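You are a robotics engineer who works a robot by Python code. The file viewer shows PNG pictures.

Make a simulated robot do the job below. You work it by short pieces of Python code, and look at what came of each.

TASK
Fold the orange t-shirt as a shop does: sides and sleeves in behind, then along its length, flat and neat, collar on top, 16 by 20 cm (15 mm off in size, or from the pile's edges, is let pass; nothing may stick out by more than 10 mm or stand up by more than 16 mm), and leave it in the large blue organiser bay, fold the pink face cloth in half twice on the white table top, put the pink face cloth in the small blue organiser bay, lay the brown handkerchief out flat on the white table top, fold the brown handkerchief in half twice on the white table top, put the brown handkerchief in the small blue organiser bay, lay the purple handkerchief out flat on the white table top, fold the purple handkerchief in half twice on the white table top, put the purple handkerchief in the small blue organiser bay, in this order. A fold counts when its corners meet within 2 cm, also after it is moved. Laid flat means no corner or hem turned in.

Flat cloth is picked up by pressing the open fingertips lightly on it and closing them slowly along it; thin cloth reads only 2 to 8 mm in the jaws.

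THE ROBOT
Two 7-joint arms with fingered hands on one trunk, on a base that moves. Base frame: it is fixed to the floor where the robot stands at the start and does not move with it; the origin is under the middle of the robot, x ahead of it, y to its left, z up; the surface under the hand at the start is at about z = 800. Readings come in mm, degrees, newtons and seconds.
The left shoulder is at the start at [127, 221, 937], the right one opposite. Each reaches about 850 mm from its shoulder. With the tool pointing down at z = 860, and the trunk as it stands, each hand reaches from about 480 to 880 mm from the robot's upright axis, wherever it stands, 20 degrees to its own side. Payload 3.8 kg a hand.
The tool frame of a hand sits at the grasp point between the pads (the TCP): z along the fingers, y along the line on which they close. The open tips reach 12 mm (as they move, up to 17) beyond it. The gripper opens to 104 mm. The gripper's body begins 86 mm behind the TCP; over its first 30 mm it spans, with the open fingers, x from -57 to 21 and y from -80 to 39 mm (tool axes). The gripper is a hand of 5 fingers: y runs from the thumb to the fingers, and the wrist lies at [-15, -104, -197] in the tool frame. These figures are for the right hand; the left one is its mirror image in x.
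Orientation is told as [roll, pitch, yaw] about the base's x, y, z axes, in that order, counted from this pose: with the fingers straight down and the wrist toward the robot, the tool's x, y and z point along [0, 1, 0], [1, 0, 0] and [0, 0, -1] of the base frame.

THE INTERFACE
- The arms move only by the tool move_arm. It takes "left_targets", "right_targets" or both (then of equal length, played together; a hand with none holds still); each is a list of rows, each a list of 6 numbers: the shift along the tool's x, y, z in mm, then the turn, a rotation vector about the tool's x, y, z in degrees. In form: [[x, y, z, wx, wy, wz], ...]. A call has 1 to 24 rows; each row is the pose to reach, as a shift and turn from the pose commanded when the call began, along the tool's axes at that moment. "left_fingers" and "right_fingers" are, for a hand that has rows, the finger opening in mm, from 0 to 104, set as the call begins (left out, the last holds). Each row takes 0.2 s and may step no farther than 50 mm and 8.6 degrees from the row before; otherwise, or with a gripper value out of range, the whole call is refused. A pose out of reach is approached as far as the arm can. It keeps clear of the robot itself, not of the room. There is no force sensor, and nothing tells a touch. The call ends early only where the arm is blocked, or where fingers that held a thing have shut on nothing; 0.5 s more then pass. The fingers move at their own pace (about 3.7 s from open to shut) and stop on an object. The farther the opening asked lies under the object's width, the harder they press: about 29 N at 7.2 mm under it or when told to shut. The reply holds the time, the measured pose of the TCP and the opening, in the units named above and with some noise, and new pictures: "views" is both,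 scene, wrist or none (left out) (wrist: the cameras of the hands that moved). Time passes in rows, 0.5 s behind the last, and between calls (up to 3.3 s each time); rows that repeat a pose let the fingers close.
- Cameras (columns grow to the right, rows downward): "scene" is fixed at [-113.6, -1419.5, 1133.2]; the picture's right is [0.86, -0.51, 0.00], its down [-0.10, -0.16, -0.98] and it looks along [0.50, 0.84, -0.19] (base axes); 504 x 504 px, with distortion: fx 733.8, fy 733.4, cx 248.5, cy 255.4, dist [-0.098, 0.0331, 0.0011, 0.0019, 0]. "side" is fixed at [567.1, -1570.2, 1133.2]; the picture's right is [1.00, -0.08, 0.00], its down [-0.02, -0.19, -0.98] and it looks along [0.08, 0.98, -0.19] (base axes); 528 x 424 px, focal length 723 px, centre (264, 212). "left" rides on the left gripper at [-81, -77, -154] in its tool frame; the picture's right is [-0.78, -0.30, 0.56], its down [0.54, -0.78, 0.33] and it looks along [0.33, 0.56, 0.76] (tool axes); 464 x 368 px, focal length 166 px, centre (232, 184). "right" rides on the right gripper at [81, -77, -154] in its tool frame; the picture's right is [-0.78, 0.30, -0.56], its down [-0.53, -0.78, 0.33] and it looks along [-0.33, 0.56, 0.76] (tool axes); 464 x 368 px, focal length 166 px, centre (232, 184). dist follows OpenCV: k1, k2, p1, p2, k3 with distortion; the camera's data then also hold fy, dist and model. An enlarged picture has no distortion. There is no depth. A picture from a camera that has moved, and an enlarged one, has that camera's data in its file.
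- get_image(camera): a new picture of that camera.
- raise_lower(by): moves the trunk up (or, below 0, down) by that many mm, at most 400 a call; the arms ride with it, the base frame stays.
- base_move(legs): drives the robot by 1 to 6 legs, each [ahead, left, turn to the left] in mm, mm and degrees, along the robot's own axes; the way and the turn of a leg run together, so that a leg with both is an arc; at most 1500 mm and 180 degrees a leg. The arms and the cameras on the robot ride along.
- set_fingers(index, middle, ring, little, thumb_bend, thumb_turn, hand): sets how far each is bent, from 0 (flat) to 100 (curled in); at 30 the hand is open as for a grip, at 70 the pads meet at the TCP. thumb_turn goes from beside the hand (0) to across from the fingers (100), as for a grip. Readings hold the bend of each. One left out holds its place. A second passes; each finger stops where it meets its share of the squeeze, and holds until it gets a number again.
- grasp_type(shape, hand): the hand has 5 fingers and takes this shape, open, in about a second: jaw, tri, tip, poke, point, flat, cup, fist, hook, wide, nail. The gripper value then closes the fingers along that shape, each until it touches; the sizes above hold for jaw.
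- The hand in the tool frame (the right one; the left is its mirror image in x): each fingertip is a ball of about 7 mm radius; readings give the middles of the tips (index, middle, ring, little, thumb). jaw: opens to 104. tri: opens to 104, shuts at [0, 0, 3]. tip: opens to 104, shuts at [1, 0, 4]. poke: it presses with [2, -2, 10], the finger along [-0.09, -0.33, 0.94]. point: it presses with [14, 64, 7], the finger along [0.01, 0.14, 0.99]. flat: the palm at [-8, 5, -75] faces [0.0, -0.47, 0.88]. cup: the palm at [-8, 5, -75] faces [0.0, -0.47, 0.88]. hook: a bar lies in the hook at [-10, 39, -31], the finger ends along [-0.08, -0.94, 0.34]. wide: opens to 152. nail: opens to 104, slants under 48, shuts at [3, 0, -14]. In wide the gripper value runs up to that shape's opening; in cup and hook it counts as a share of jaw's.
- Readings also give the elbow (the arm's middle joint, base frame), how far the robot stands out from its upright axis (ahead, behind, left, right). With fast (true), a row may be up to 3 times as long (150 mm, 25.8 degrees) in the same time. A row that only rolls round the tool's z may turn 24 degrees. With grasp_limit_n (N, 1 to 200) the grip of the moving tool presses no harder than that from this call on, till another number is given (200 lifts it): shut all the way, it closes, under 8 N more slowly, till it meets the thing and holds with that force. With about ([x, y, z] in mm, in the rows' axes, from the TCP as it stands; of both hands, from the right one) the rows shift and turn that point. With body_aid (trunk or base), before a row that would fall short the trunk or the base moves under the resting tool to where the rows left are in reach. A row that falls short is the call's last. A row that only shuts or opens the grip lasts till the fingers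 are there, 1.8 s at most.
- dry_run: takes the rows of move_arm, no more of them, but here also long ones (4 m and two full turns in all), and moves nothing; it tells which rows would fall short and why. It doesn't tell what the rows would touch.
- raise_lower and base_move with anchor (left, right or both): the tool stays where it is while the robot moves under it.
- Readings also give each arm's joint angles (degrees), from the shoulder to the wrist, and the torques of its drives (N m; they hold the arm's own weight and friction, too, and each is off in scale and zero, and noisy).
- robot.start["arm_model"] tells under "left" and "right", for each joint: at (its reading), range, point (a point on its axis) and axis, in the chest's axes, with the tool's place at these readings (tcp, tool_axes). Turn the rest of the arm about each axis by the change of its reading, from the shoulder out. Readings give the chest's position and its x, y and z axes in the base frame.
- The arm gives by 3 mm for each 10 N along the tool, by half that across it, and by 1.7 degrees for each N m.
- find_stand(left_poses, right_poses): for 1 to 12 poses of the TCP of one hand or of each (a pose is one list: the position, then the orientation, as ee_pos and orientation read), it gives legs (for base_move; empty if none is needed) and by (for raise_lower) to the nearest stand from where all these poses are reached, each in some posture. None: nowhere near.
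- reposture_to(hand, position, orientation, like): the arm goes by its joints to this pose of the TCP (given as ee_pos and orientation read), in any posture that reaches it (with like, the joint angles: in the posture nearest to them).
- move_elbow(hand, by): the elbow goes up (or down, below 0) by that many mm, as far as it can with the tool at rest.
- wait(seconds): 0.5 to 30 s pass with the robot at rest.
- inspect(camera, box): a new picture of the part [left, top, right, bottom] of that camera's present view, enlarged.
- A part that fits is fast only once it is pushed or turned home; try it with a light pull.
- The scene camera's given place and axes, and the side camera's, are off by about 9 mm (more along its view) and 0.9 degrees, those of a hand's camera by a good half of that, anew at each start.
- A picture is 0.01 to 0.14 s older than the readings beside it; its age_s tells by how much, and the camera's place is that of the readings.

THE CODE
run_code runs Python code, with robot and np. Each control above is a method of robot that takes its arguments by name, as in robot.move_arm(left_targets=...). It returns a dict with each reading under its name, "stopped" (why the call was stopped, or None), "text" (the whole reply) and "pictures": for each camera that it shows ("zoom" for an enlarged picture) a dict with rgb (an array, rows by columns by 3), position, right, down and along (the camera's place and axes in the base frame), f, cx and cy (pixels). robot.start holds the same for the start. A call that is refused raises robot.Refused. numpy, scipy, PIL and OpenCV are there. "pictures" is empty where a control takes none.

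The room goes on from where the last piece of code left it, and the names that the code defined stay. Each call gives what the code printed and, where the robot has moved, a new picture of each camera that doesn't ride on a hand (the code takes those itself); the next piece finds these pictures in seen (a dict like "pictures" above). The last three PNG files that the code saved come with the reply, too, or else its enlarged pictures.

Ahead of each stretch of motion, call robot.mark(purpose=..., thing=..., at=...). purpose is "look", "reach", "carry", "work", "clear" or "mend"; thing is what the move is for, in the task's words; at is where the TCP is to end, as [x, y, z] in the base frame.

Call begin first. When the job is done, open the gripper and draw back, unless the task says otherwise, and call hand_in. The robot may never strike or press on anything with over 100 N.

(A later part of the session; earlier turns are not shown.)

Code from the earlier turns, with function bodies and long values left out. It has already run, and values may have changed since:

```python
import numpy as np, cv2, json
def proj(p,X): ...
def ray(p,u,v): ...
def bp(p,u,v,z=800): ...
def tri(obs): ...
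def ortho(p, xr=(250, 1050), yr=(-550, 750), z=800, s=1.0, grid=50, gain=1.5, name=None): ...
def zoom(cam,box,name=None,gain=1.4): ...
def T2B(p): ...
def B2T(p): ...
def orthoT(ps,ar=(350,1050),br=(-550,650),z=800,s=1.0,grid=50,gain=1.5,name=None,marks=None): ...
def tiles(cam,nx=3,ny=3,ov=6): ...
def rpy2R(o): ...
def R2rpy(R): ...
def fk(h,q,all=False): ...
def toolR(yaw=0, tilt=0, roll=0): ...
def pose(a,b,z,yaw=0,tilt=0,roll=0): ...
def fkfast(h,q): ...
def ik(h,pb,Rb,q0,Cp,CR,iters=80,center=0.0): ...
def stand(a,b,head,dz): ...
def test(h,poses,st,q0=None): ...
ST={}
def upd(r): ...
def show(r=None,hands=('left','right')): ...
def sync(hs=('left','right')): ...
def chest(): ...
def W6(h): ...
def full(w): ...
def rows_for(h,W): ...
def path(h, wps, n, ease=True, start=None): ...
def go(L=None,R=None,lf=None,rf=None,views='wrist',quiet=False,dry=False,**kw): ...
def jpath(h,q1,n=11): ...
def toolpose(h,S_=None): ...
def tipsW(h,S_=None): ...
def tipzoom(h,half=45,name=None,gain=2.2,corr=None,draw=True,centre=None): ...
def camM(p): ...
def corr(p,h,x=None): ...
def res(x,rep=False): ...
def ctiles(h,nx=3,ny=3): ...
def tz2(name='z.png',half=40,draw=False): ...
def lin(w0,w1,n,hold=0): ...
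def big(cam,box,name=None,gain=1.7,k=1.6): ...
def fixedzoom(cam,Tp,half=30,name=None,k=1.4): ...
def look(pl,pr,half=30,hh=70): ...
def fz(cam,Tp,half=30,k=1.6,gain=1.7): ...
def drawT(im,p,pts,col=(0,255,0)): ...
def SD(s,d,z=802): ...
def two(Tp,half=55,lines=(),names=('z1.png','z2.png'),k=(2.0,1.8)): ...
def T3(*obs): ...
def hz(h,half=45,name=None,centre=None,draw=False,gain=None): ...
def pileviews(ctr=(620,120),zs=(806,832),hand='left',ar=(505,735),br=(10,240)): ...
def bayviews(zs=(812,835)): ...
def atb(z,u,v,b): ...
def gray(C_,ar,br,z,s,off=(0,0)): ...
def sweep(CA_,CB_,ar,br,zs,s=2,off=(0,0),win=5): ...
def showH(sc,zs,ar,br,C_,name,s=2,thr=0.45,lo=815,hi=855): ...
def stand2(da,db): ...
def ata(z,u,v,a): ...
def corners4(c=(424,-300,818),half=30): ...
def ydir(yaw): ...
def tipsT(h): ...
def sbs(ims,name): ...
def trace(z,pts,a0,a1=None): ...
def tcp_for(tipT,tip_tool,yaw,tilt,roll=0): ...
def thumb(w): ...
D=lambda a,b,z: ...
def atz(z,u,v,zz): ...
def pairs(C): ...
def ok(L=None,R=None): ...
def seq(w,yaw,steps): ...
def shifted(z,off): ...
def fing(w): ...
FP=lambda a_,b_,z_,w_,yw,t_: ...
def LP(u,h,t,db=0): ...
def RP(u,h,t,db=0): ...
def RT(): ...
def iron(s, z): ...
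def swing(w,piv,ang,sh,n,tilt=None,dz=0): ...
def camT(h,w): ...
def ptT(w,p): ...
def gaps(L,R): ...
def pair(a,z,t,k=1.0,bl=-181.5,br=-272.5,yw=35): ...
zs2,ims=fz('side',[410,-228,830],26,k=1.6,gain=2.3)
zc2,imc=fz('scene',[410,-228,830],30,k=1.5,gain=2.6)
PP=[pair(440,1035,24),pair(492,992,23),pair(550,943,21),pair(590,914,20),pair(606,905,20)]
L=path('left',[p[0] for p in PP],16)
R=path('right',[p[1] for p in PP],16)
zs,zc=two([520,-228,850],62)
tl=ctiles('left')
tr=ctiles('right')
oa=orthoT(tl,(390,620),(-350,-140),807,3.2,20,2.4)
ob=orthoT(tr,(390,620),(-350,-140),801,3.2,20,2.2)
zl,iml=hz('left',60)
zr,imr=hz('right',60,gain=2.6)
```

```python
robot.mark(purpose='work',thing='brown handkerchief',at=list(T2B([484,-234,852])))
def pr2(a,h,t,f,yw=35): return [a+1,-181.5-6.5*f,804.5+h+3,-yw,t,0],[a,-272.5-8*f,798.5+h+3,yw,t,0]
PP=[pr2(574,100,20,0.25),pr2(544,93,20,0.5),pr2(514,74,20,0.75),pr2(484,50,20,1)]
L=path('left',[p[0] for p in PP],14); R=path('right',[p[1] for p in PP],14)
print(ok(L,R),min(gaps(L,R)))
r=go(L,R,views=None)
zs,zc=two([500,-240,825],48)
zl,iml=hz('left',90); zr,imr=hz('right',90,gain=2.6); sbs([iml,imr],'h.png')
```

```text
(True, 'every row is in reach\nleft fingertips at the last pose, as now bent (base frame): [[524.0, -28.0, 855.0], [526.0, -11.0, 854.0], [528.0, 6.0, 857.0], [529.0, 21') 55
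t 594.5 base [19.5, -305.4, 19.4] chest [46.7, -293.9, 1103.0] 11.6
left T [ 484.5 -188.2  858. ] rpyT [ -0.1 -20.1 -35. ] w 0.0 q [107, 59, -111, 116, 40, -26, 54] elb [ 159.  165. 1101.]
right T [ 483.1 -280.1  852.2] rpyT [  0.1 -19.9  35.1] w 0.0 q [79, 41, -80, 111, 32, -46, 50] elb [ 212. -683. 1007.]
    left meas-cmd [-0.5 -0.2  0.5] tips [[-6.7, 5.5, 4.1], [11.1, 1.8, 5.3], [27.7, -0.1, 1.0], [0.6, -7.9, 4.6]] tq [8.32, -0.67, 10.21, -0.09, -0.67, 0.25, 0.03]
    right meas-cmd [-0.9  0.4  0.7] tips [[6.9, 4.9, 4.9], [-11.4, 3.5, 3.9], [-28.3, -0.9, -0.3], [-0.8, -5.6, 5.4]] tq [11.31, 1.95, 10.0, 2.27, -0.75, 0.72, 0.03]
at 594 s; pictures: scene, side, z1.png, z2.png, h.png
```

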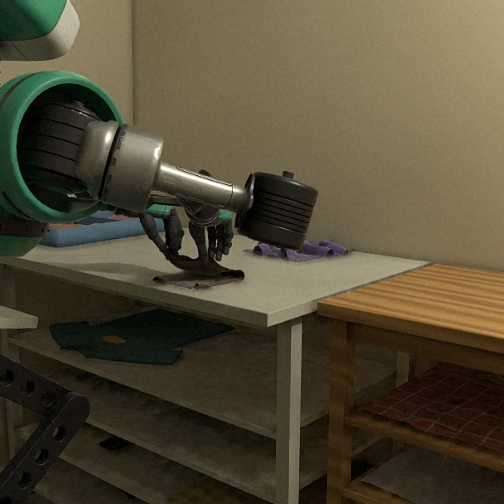

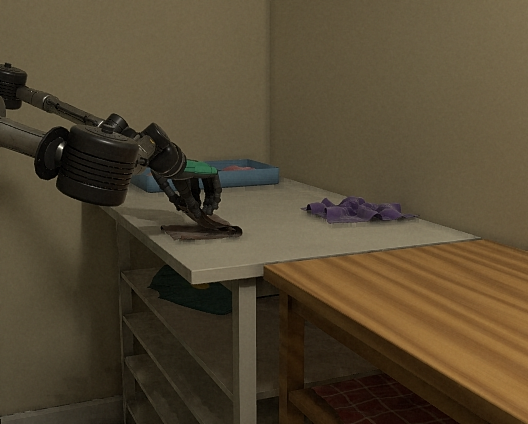

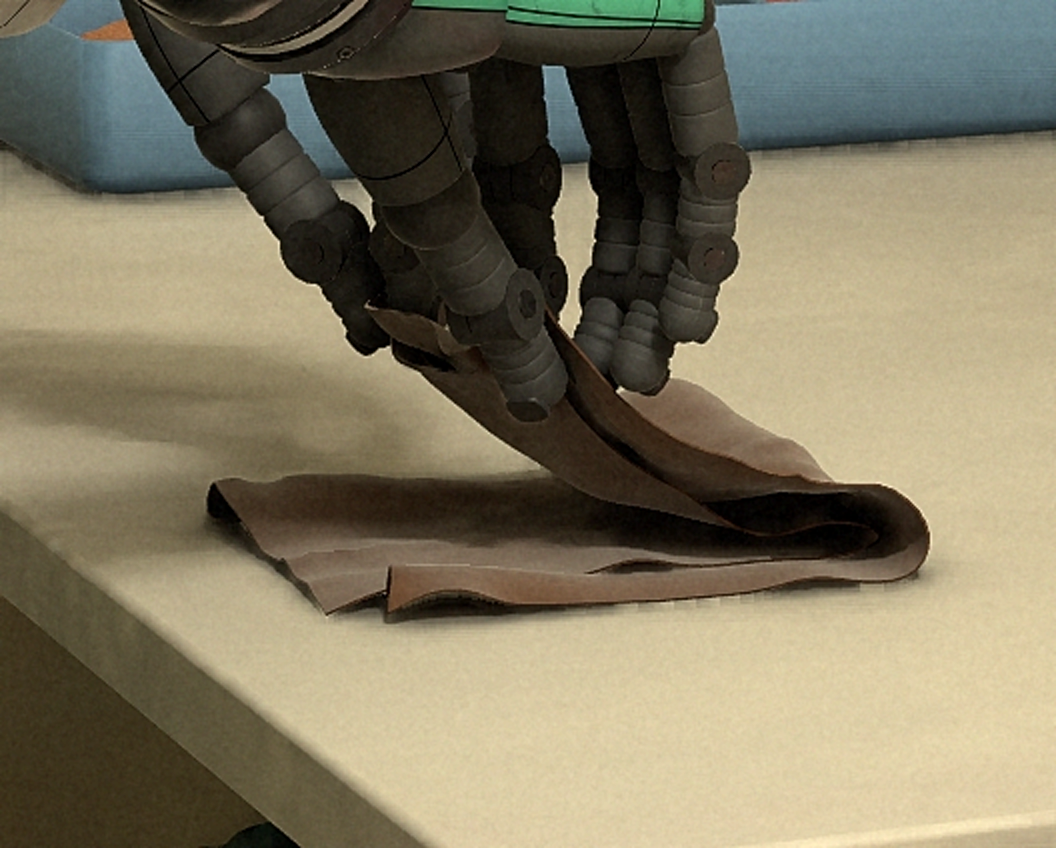

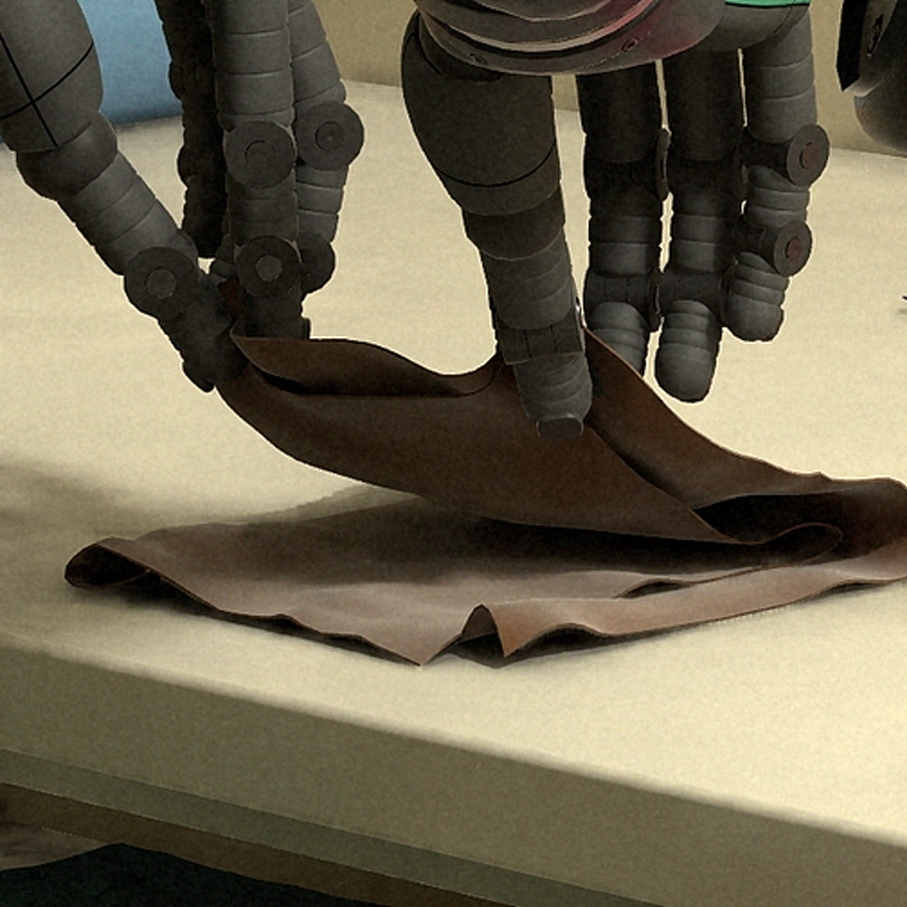

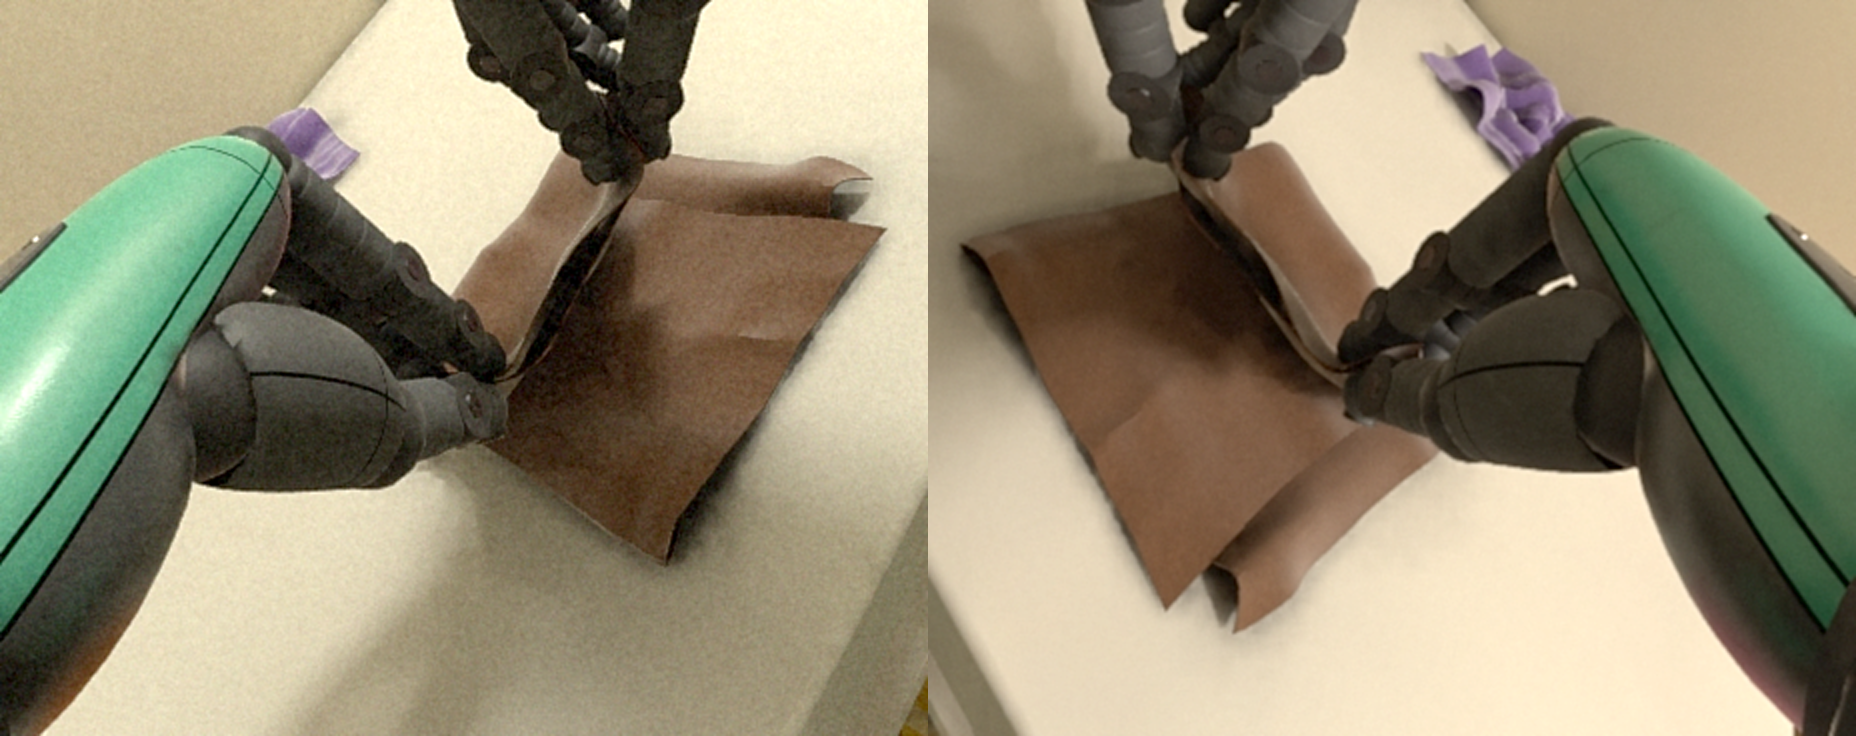

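```python
print('B'); T3((zs,329,613),(zc,421,665)); print('A'); T3((zs,389,613),(zc,505,656)); print('ridge'); T3((zs,391,566),(zc,482,606))
print('R cam B',atz(zr,(1167-928)/2,608/2,800),'A',atz(zr,(1235-928)/2,632/2,802.5),'loop',atz(zr,(961-928)/2,245/2,804))
print('L cam B',atz(zl,886/2,229/2,806),'A',atz(zl,872/2,178/2,808.5),'loop',atz(zl,667/2,562/2,810))
print('fold'); print(atb(zs,930,540,-312), atb(zs,878,537,-287))
```

```text
B
[ 430.7 -297.   798.3] [array([-0.3, -0.5]), array([0.5, 0.2])]
A
[ 440.3 -312.4  800.8] [array([-0.2, -1.1]), array([0.6, 1. ])]
ridge
[ 444.3 -301.7  809.2] [array([-0.2, -1.3]), array([0.6, 1.1])]
R cam B [ 424.9 -294.8  800. ] A [ 434.9 -310.1  802.5] loop [ 426.4 -183.8  804. ]
L cam B [ 433.6 -290.   806. ] A [ 443.5 -304.9  808.5] loop [ 436.1 -181.   810. ]
fold
[ 573. -312.  805.] [ 570. -287.  801.]
at 594 s; pictures: none, as the robot has not moved
```

```python
zl,iml=hz('left',26,gain=3.6); zr,imr=hz('right',26,gain=3.4); sbs([iml,imr],'h.png')
zs2,ims=fz('side',[483,-283,858],13,k=1.6,gain=2.8); zc2,imc=fz('scene',[483,-283,858],14,k=1.5,gain=3.0); sbs([ims,imc],'z2.png'); print(ims.shape)
zl2,iml2=hz('left',22,centre=[487,-283,862],gain=3.6,name='h2.png')
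```

```text
(678, 845, 3)
at 594 s; pictures: h.png, z2.png, h2.png
```

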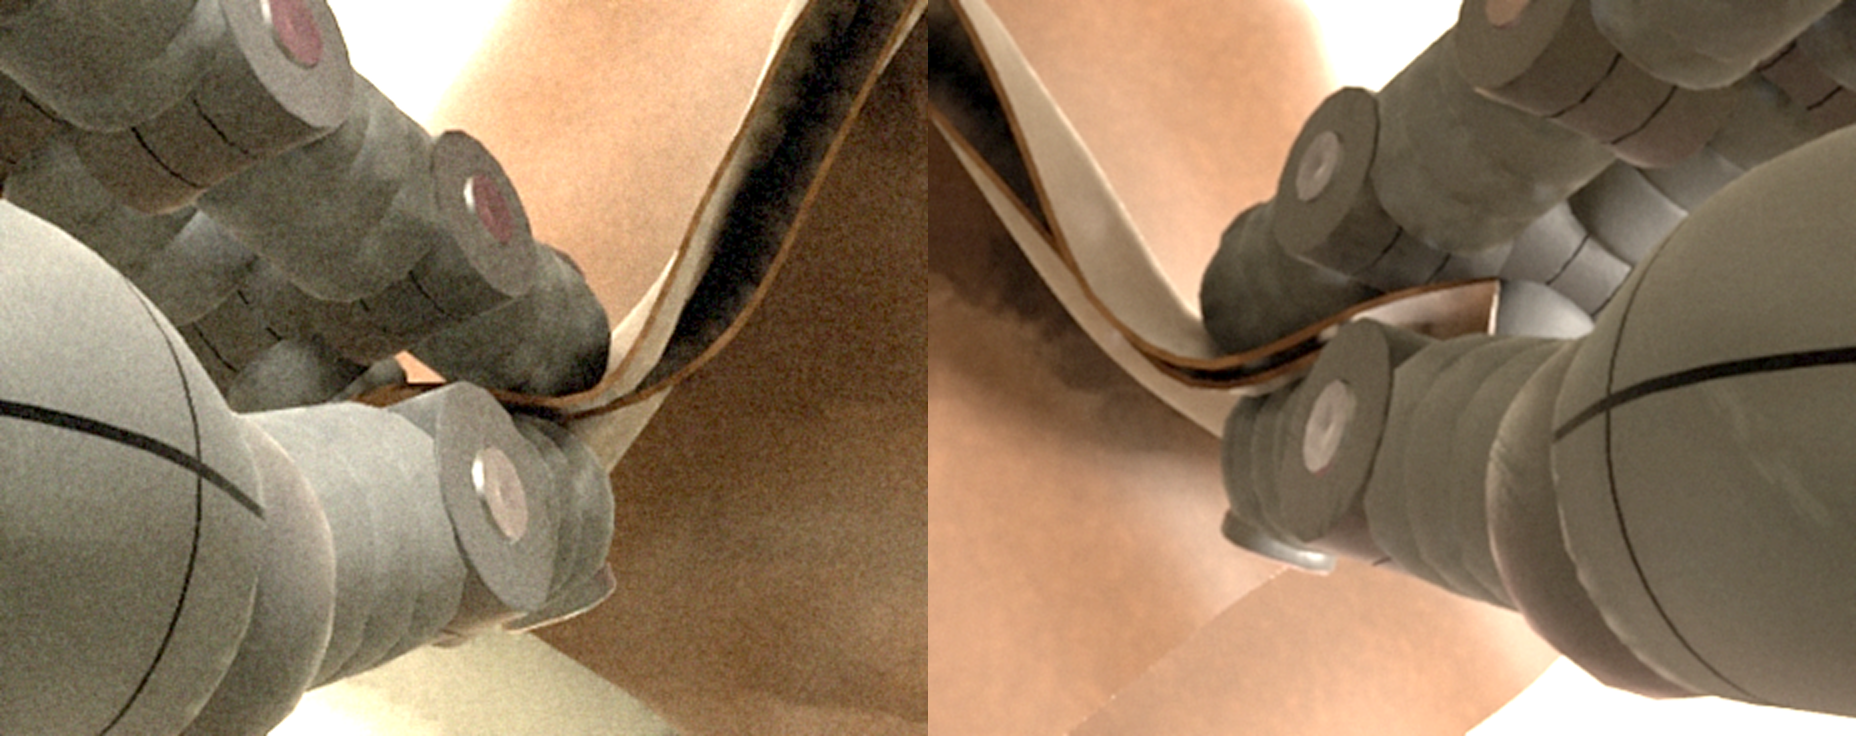

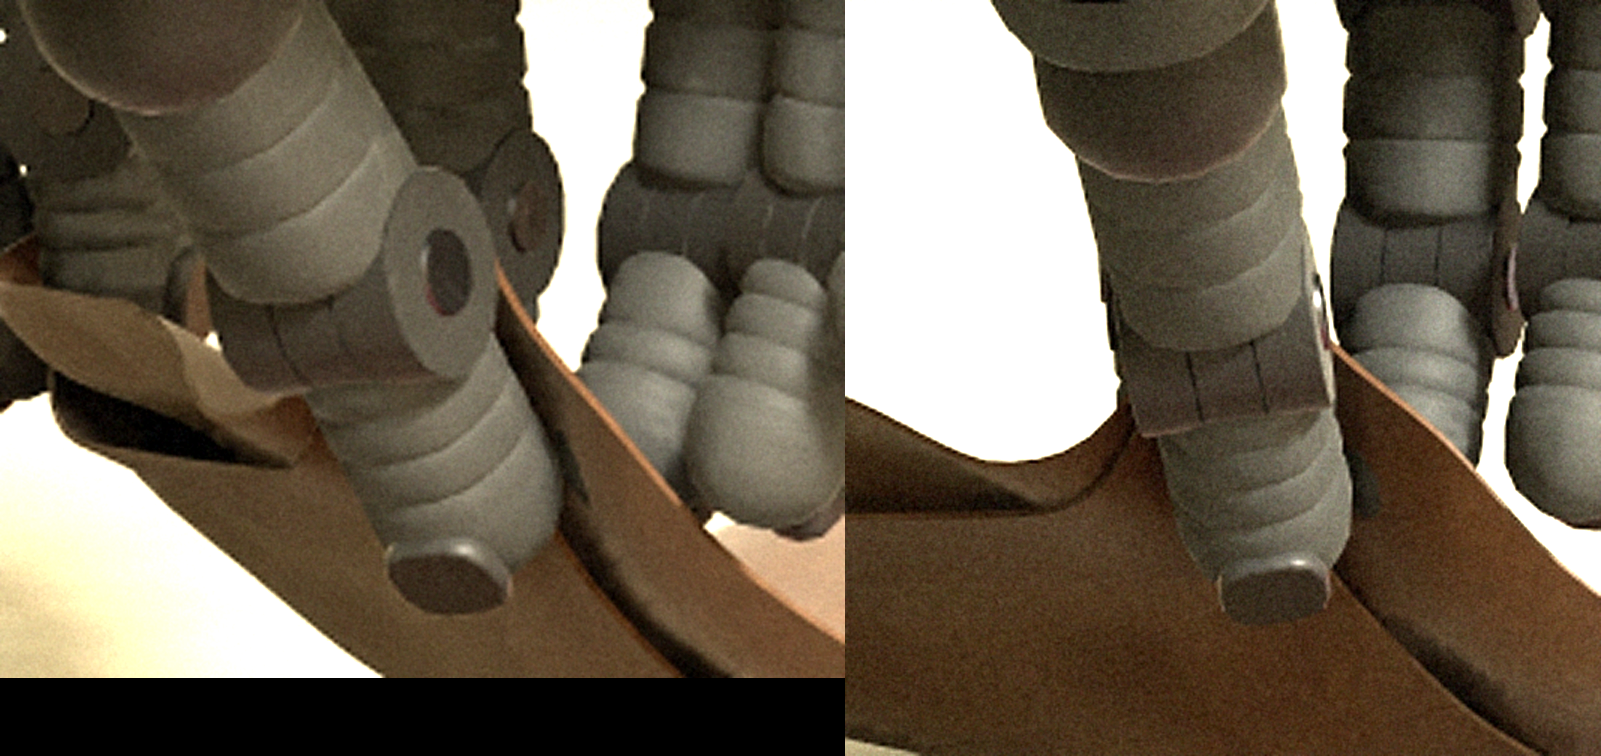

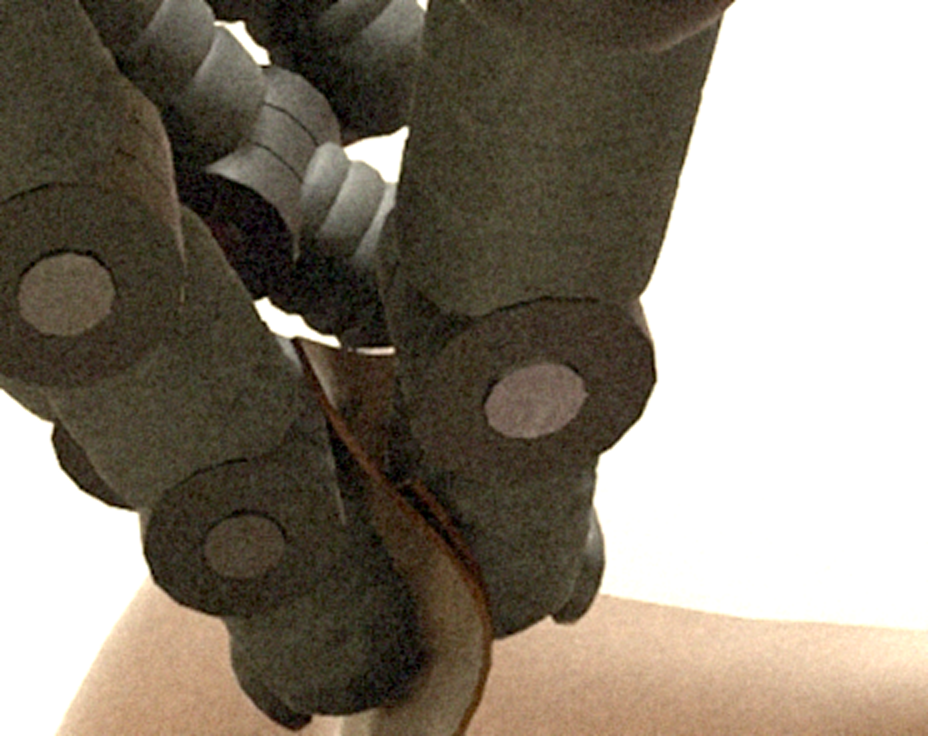

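```python
off=np.array([8.7,4.8,6])  # left-told minus right-told here
zl2s=shifted(zl2,off)
def intool(h,P): 
    R_=rpy2R(ST[h+'_orientation']); return np.round((T2B(P)-np.array(ST[h+'_ee_pos']))@R_,1)
Dc=T3((zr,(1497-928)/2,281/2),(zl2s,296/2,340/2)); print('D tool',intool('right',Dc))
Cc=T3((zr,(1335-928)/2,338/2),(zl2s,412/2,482/2)); print('C tool',intool('right',Cc))
print('index ball'); I=T3((zr,(1280-928)/2,300/2),(zl2s,335/2,630/2)); print(intool('right',I))
```

```text
[ 478.9 -280.6  870.6] [array([-4.2,  3.4]), array([-5. , -3.3])]
D tool [  2.1   2.7 -18.6]
[ 471.5 -276.6  860.7] [array([-4. ,  3.2]), array([-4.7, -3. ])]
C tool [  9.5  -4.2 -10.6]
index ball
[ 481.8 -270.6  850.3] [array([-2.7,  2.1]), array([-3.2, -2. ])]
[8.5 3.4 3.3]
at 594 s; pictures: none, as the robot has not moved
```

```python
robot.mark(purpose='work',thing='brown handkerchief',at=list(T2B([451,-246,816])))
L=path('left',[[467,-195,840,-36,17,0],[456,-199,827,-37,14,0],[452.5,-200,821,-38,12,0]],9); R=path('right',[[466,-287,833,36,17,0],[455,-291,820,37,14,0],[451,-292,813.5,38,12,0]],9)
print(ok(L,R),min(gaps(L,R)))
r=go(L,R,views=None)
zs,zc=two([490,-245,815],46)
zl,iml=hz('left',70); zr,imr=hz('right',70,gain=2.6); sbs([iml,imr],'h.png')
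```

```text
(True, 'every row is in reach\nleft fingertips at the last pose, as now bent (base frame): [[496.0, -50.0, 818.0], [499.0, -33.0, 817.0], [502.0, -16.0, 821.0], [506.0, ') 44
t 596.7 base [19.5, -305.4, 19.4] chest [46.1, -294.3, 1105.7] 11.4
left T [ 452.1 -200.6  822.5] rpyT [ -0.1 -12.  -38. ] w 0.0 q [108, 55, -115, 116, 47, -29, 49] elb [ 173.  154. 1106.]
right T [ 449.8 -291.7  814.1] rpyT [ -0.2 -12.1  38.1] w 0.0 q [79, 43, -84, 113, 38, -48, 45] elb [ 207. -689. 1010.]
    left meas-cmd [-0.4 -0.6  1.5] tips [[-6.7, 5.5, 4.1], [11.1, 1.8, 5.3], [27.7, -0.1, 1.0], [-0.2, -9.5, 5.0]] tq [8.24, -0.42, 8.47, -0.24, -0.35, 0.1, -0.06]
    right meas-cmd [-1.2  0.3  0.6] tips [[6.9, 4.9, 4.9], [-11.4, 3.5, 3.9], [-28.3, -0.9, -0.3], [0.2, -6.7, 5.2]] tq [11.36, 2.06, 9.38, 2.1, -0.33, 0.23, -0.04]
at 597 s; pictures: scene, side, z1.png, z2.png, h.png
```

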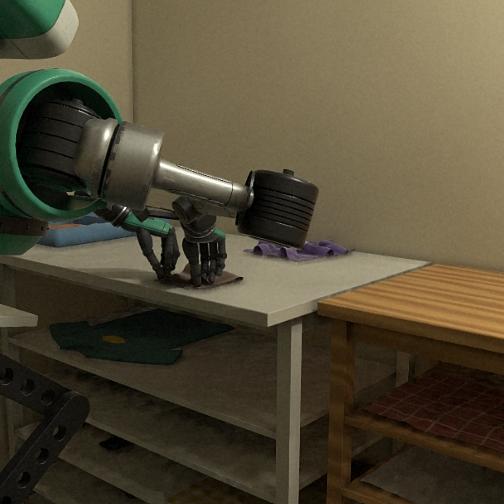

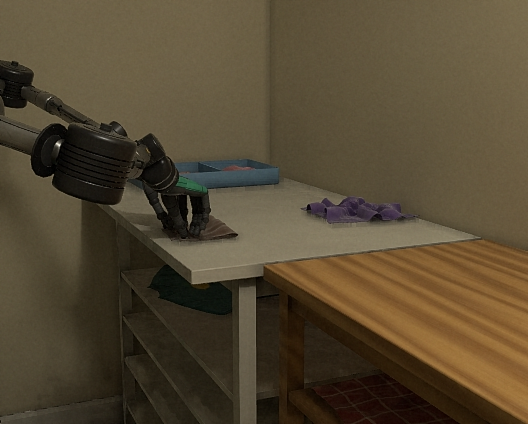

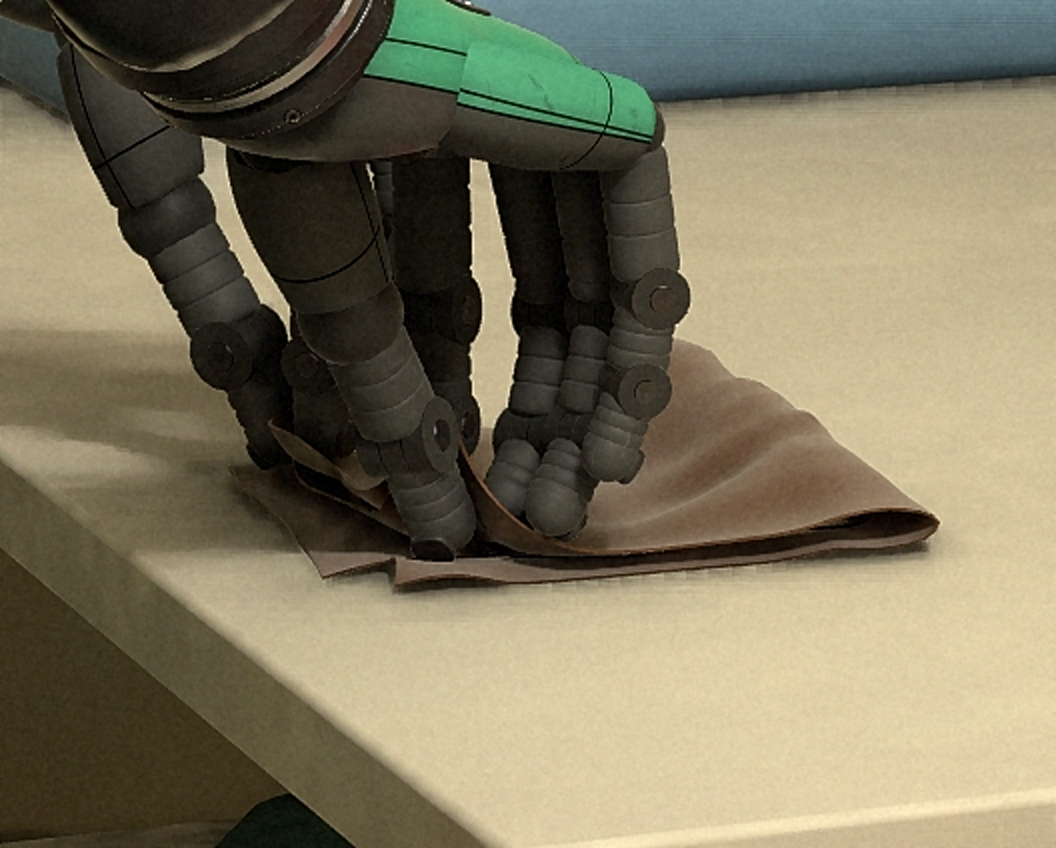

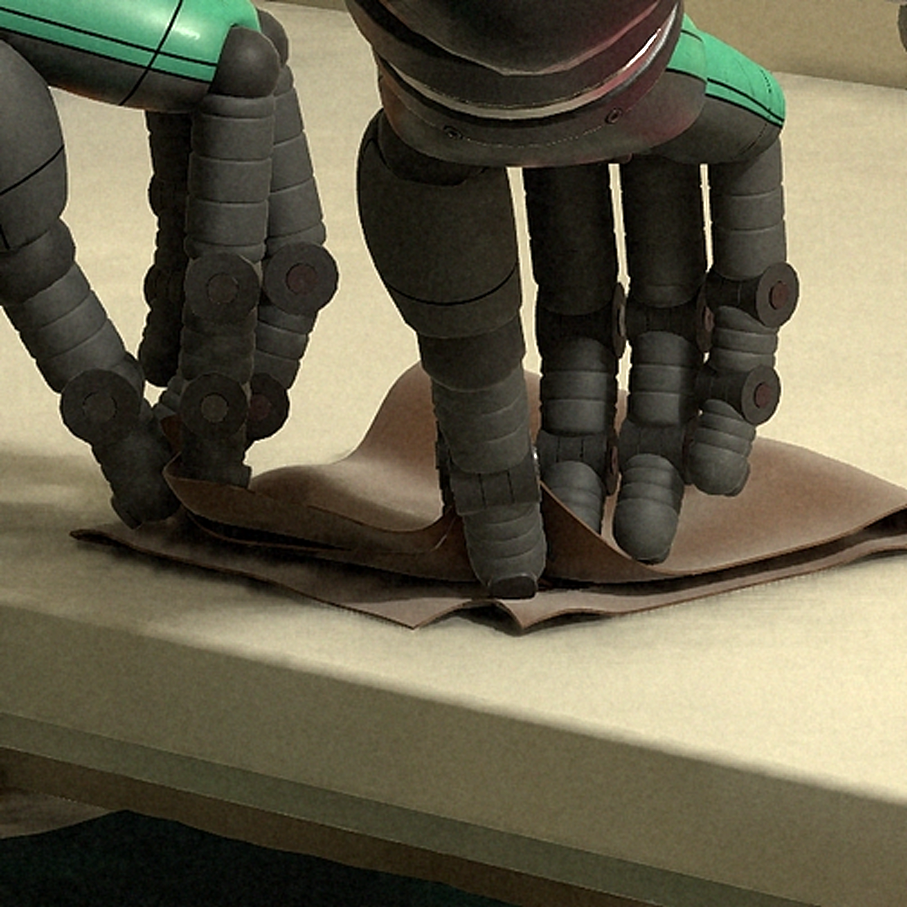

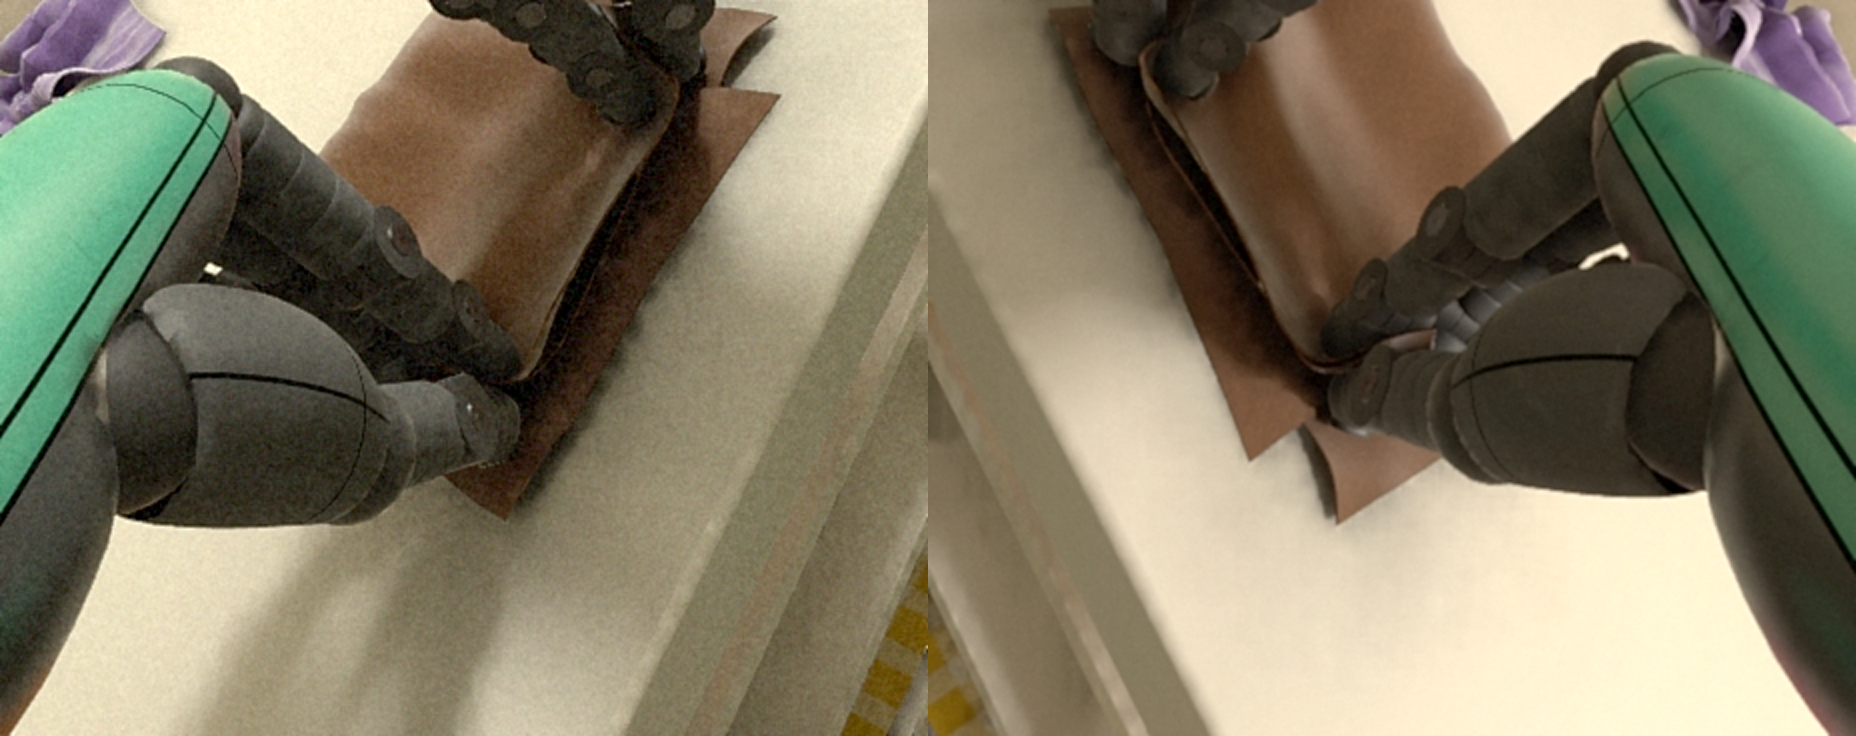

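```python
print('B'); T3((zs,325,577),(zc,416,628)); print('A'); T3((zs,394,587),(zc,523,629))
print('R cam B',atz(zr,(1252-928)/2,461/2,800.5),'A',atz(zr,(1338-928)/2,523/2,801.5),'loop',atz(zr,(1050-928)/2,12/2,801))
print('L cam B',atz(zl,780/2,95/2,806.5),'A',atz(zl,777/2,17/2,807.5),'loop',atz(zl,506/2,519/2,807))
```

```text
B
[ 424.6 -296.5  798.4] [array([-0.3, -0.8]), array([0.6, 0.6])]
A
[ 433.9 -317.5  799.9] [array([-0.3, -1. ]), array([0.6, 0.8])]
R cam B [ 418.4 -294.2  800.5] A [ 428.7 -314.   801.5] loop [ 428.3 -182.8  801. ]
L cam B [ 426.4 -288.7  806.5] A [ 436.4 -308.5  807.5] loop [ 436.8 -180.8  807. ]
at 597 s; pictures: none, as the robot has not moved
```

```python
robot.mark(purpose='clear',thing='brown handkerchief',at=list(T2B([430,-250,865])))
fl=ptT(W6('left'),fing(0)); fr=ptT(W6('right'),fing(0)); print(fl,fr)
ws=[3,9,16,23,28,30]
L=[FP(fl[0]-0.3*i,fl[1],fl[2]+min(2.5,1.2*(i+1)),w,-38-4*min(1,(i+1)/4),12-9*min(1,(i+1)/4)) for i,w in enumerate(ws)]
R=[FP(fr[0]-0.6*(i+1),fr[1],fr[2]+min(3,1.5*(i+1)),w,38+4*min(1,(i+1)/4),12-9*min(1,(i+1)/4)) for i,w in enumerate(ws)]
L+=list(path('left',[L[-1]+D(-1,1,12),L[-1]+np.array([-4,22,42,-10,3,0])],7,start=L[-1])); R+=list(path('right',[R[-1]+D(-1,-1,12),R[-1]+np.array([-25,-70,48,0,10,0])],7,start=R[-1]))
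print(ok(L,R),gaps(L,R))
r=go(L,R,lf=30,rf=30,views=None,grasp_limit_n=12)
zs,zc=two([490,-245,815],46)
tl=ctiles('left'); tr=ctiles('right')
oa=orthoT(tl,(390,590),(-350,-150),810,4,20,2.4); ob=orthoT(tr,(390,590),(-350,-150),804,4,20,2.2)
sbs([oa,ob],'o.png')
```

```text
[ 459.09043597 -205.14901289  818.68832962] [ 457.59043597 -286.85098711  811.18832962]
(True, 'every row is in reach\nleft fingertips at the last pose, as now bent (base frame): [[468.0, -25.0, 862.0], [475.0, -10.0, 862.0], [482.0, 6.0, 865.0], [491.0, 18') [43, 43, 45, 46, 49, 51, 52, 57, 68, 86, 109, 132, 150]
t 599.8 base [19.5, -305.4, 19.4] chest [46.2, -294.0, 1105.7] 11.4
left T [ 436.3 -168.3  866.8] rpyT [  0.3  -6.3 -52.1] w 30.2 q [120, 60, -119, 114, 94, -31, -1] elb [ 149.  169. 1138.]
right T [ 411.3 -371.9  865.2] rpyT [ -0.1 -13.2  42. ] w 30.6 q [82, 63, -82, 127, 53, -43, 33] elb [ 140. -761. 1051.]
    left meas-cmd [-0.3 -0.5  0.8] tips [[-5.8, 21.7, 4.5], [10.9, 22.5, 3.9], [28.1, 23.0, 0.7], [-0.2, -23.0, 2.8]] tq [8.12, -1.76, 9.69, -0.72, 0.0, 0.59, 0.05]
    right meas-cmd [-0.7  0.3  0.2] tips [[6.2, 22.1, 3.0], [-11.7, 22.5, 3.7], [-26.7, 21.2, 0.0], [0.3, -22.8, 2.8]] tq [9.78, 2.56, 9.6, 1.75, -0.2, 0.8, 0.04]
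at 600 s; pictures: scene, side, z1.png, z2.png, o.png
```

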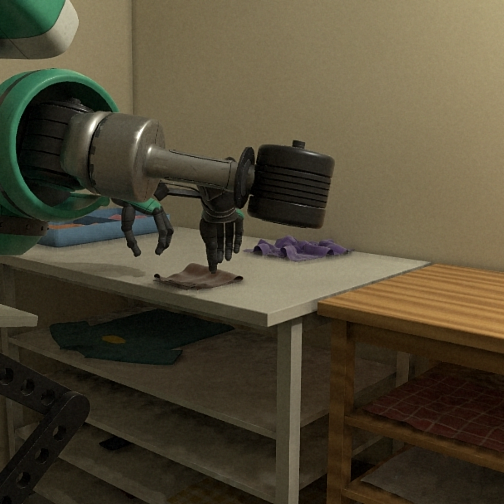

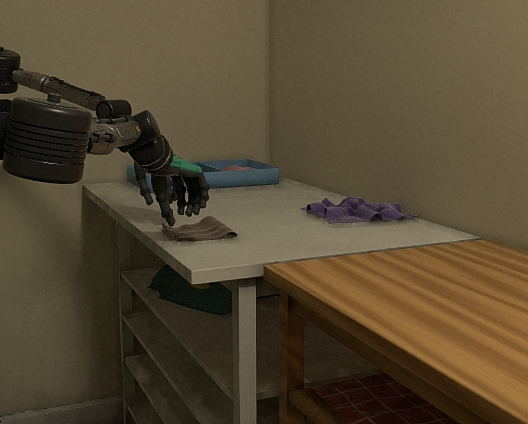

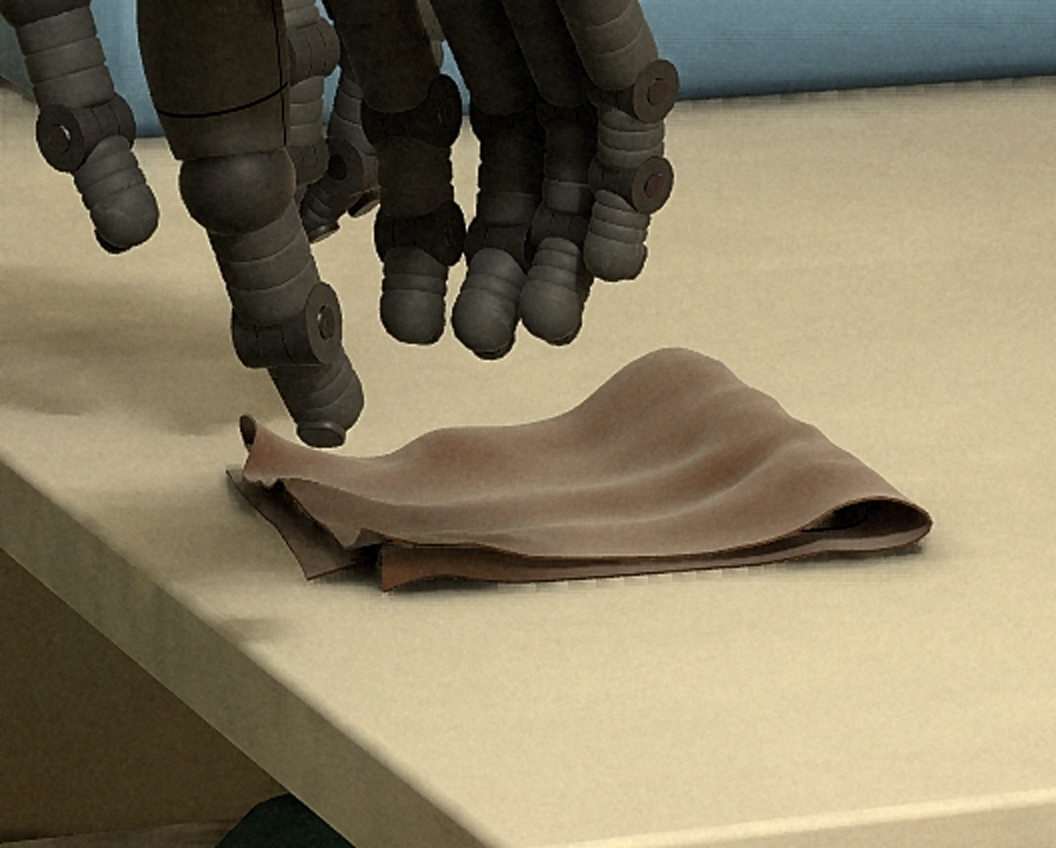

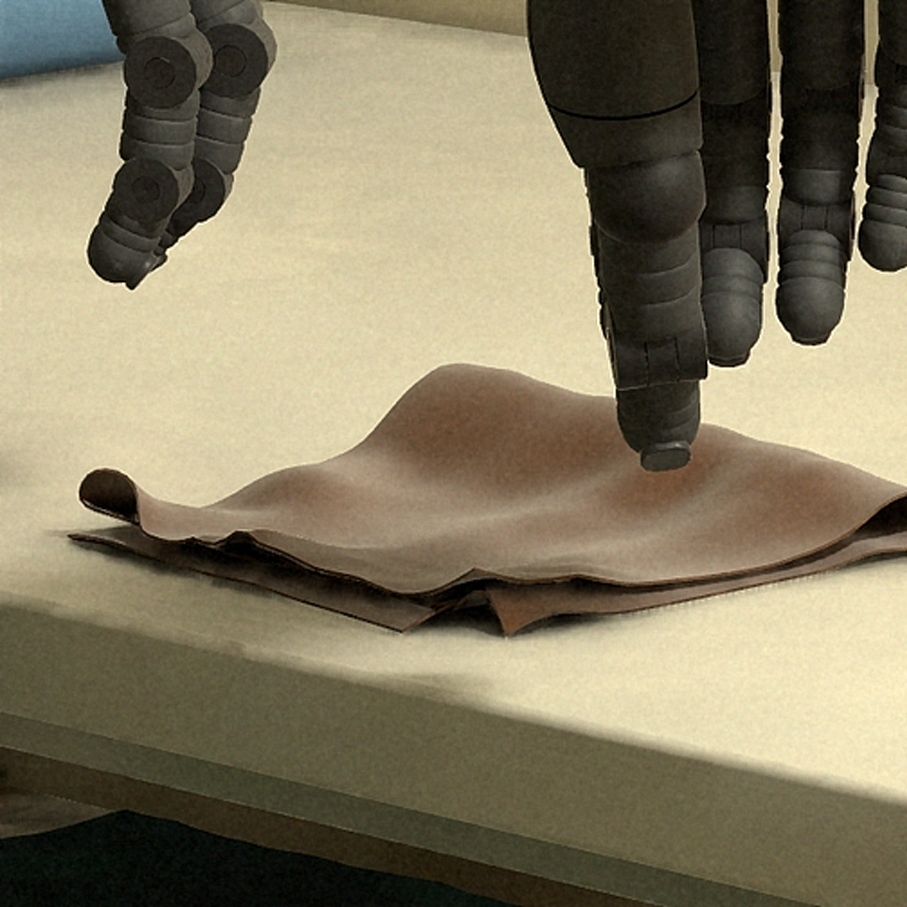

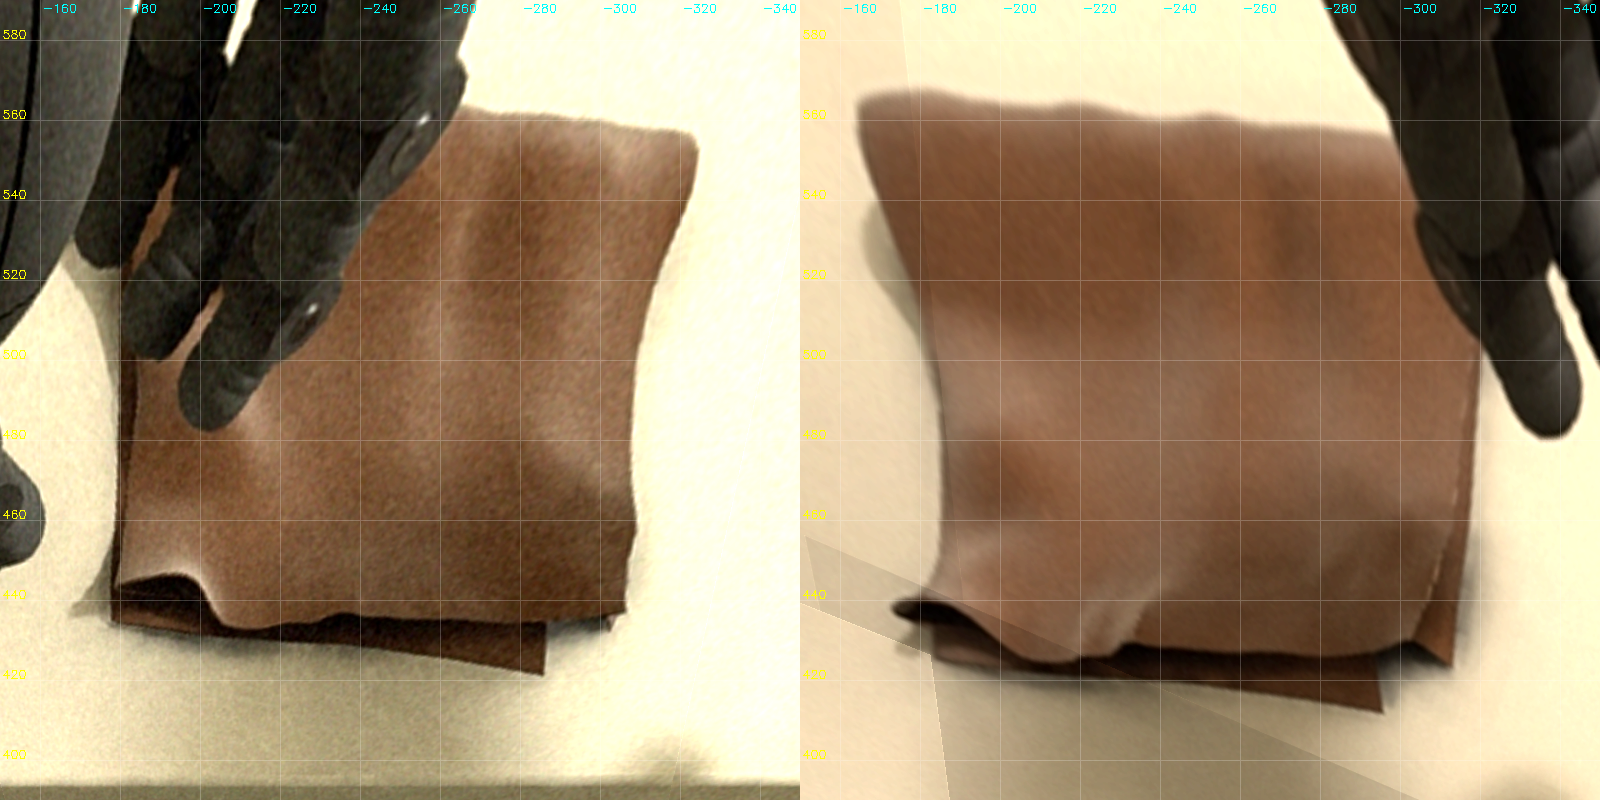

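```python
zs2,ims=fz('side',[432,-300,803],13,k=1.6,gain=2.3); zc2,imc=fz('scene',[432,-300,803],14,k=1.5,gain=2.3); sbs([ims,imc],'z2.png'); print(ims.shape)
zr,imr=hz('right',18,centre=[425,-300,803],gain=3.0); zl,iml=hz('left',18,centre=[433,-296,809],gain=3.2); sbs([iml,imr],'h.png')
```

```text
(678, 845, 3)
at 600 s; pictures: z2.png, h.png
```

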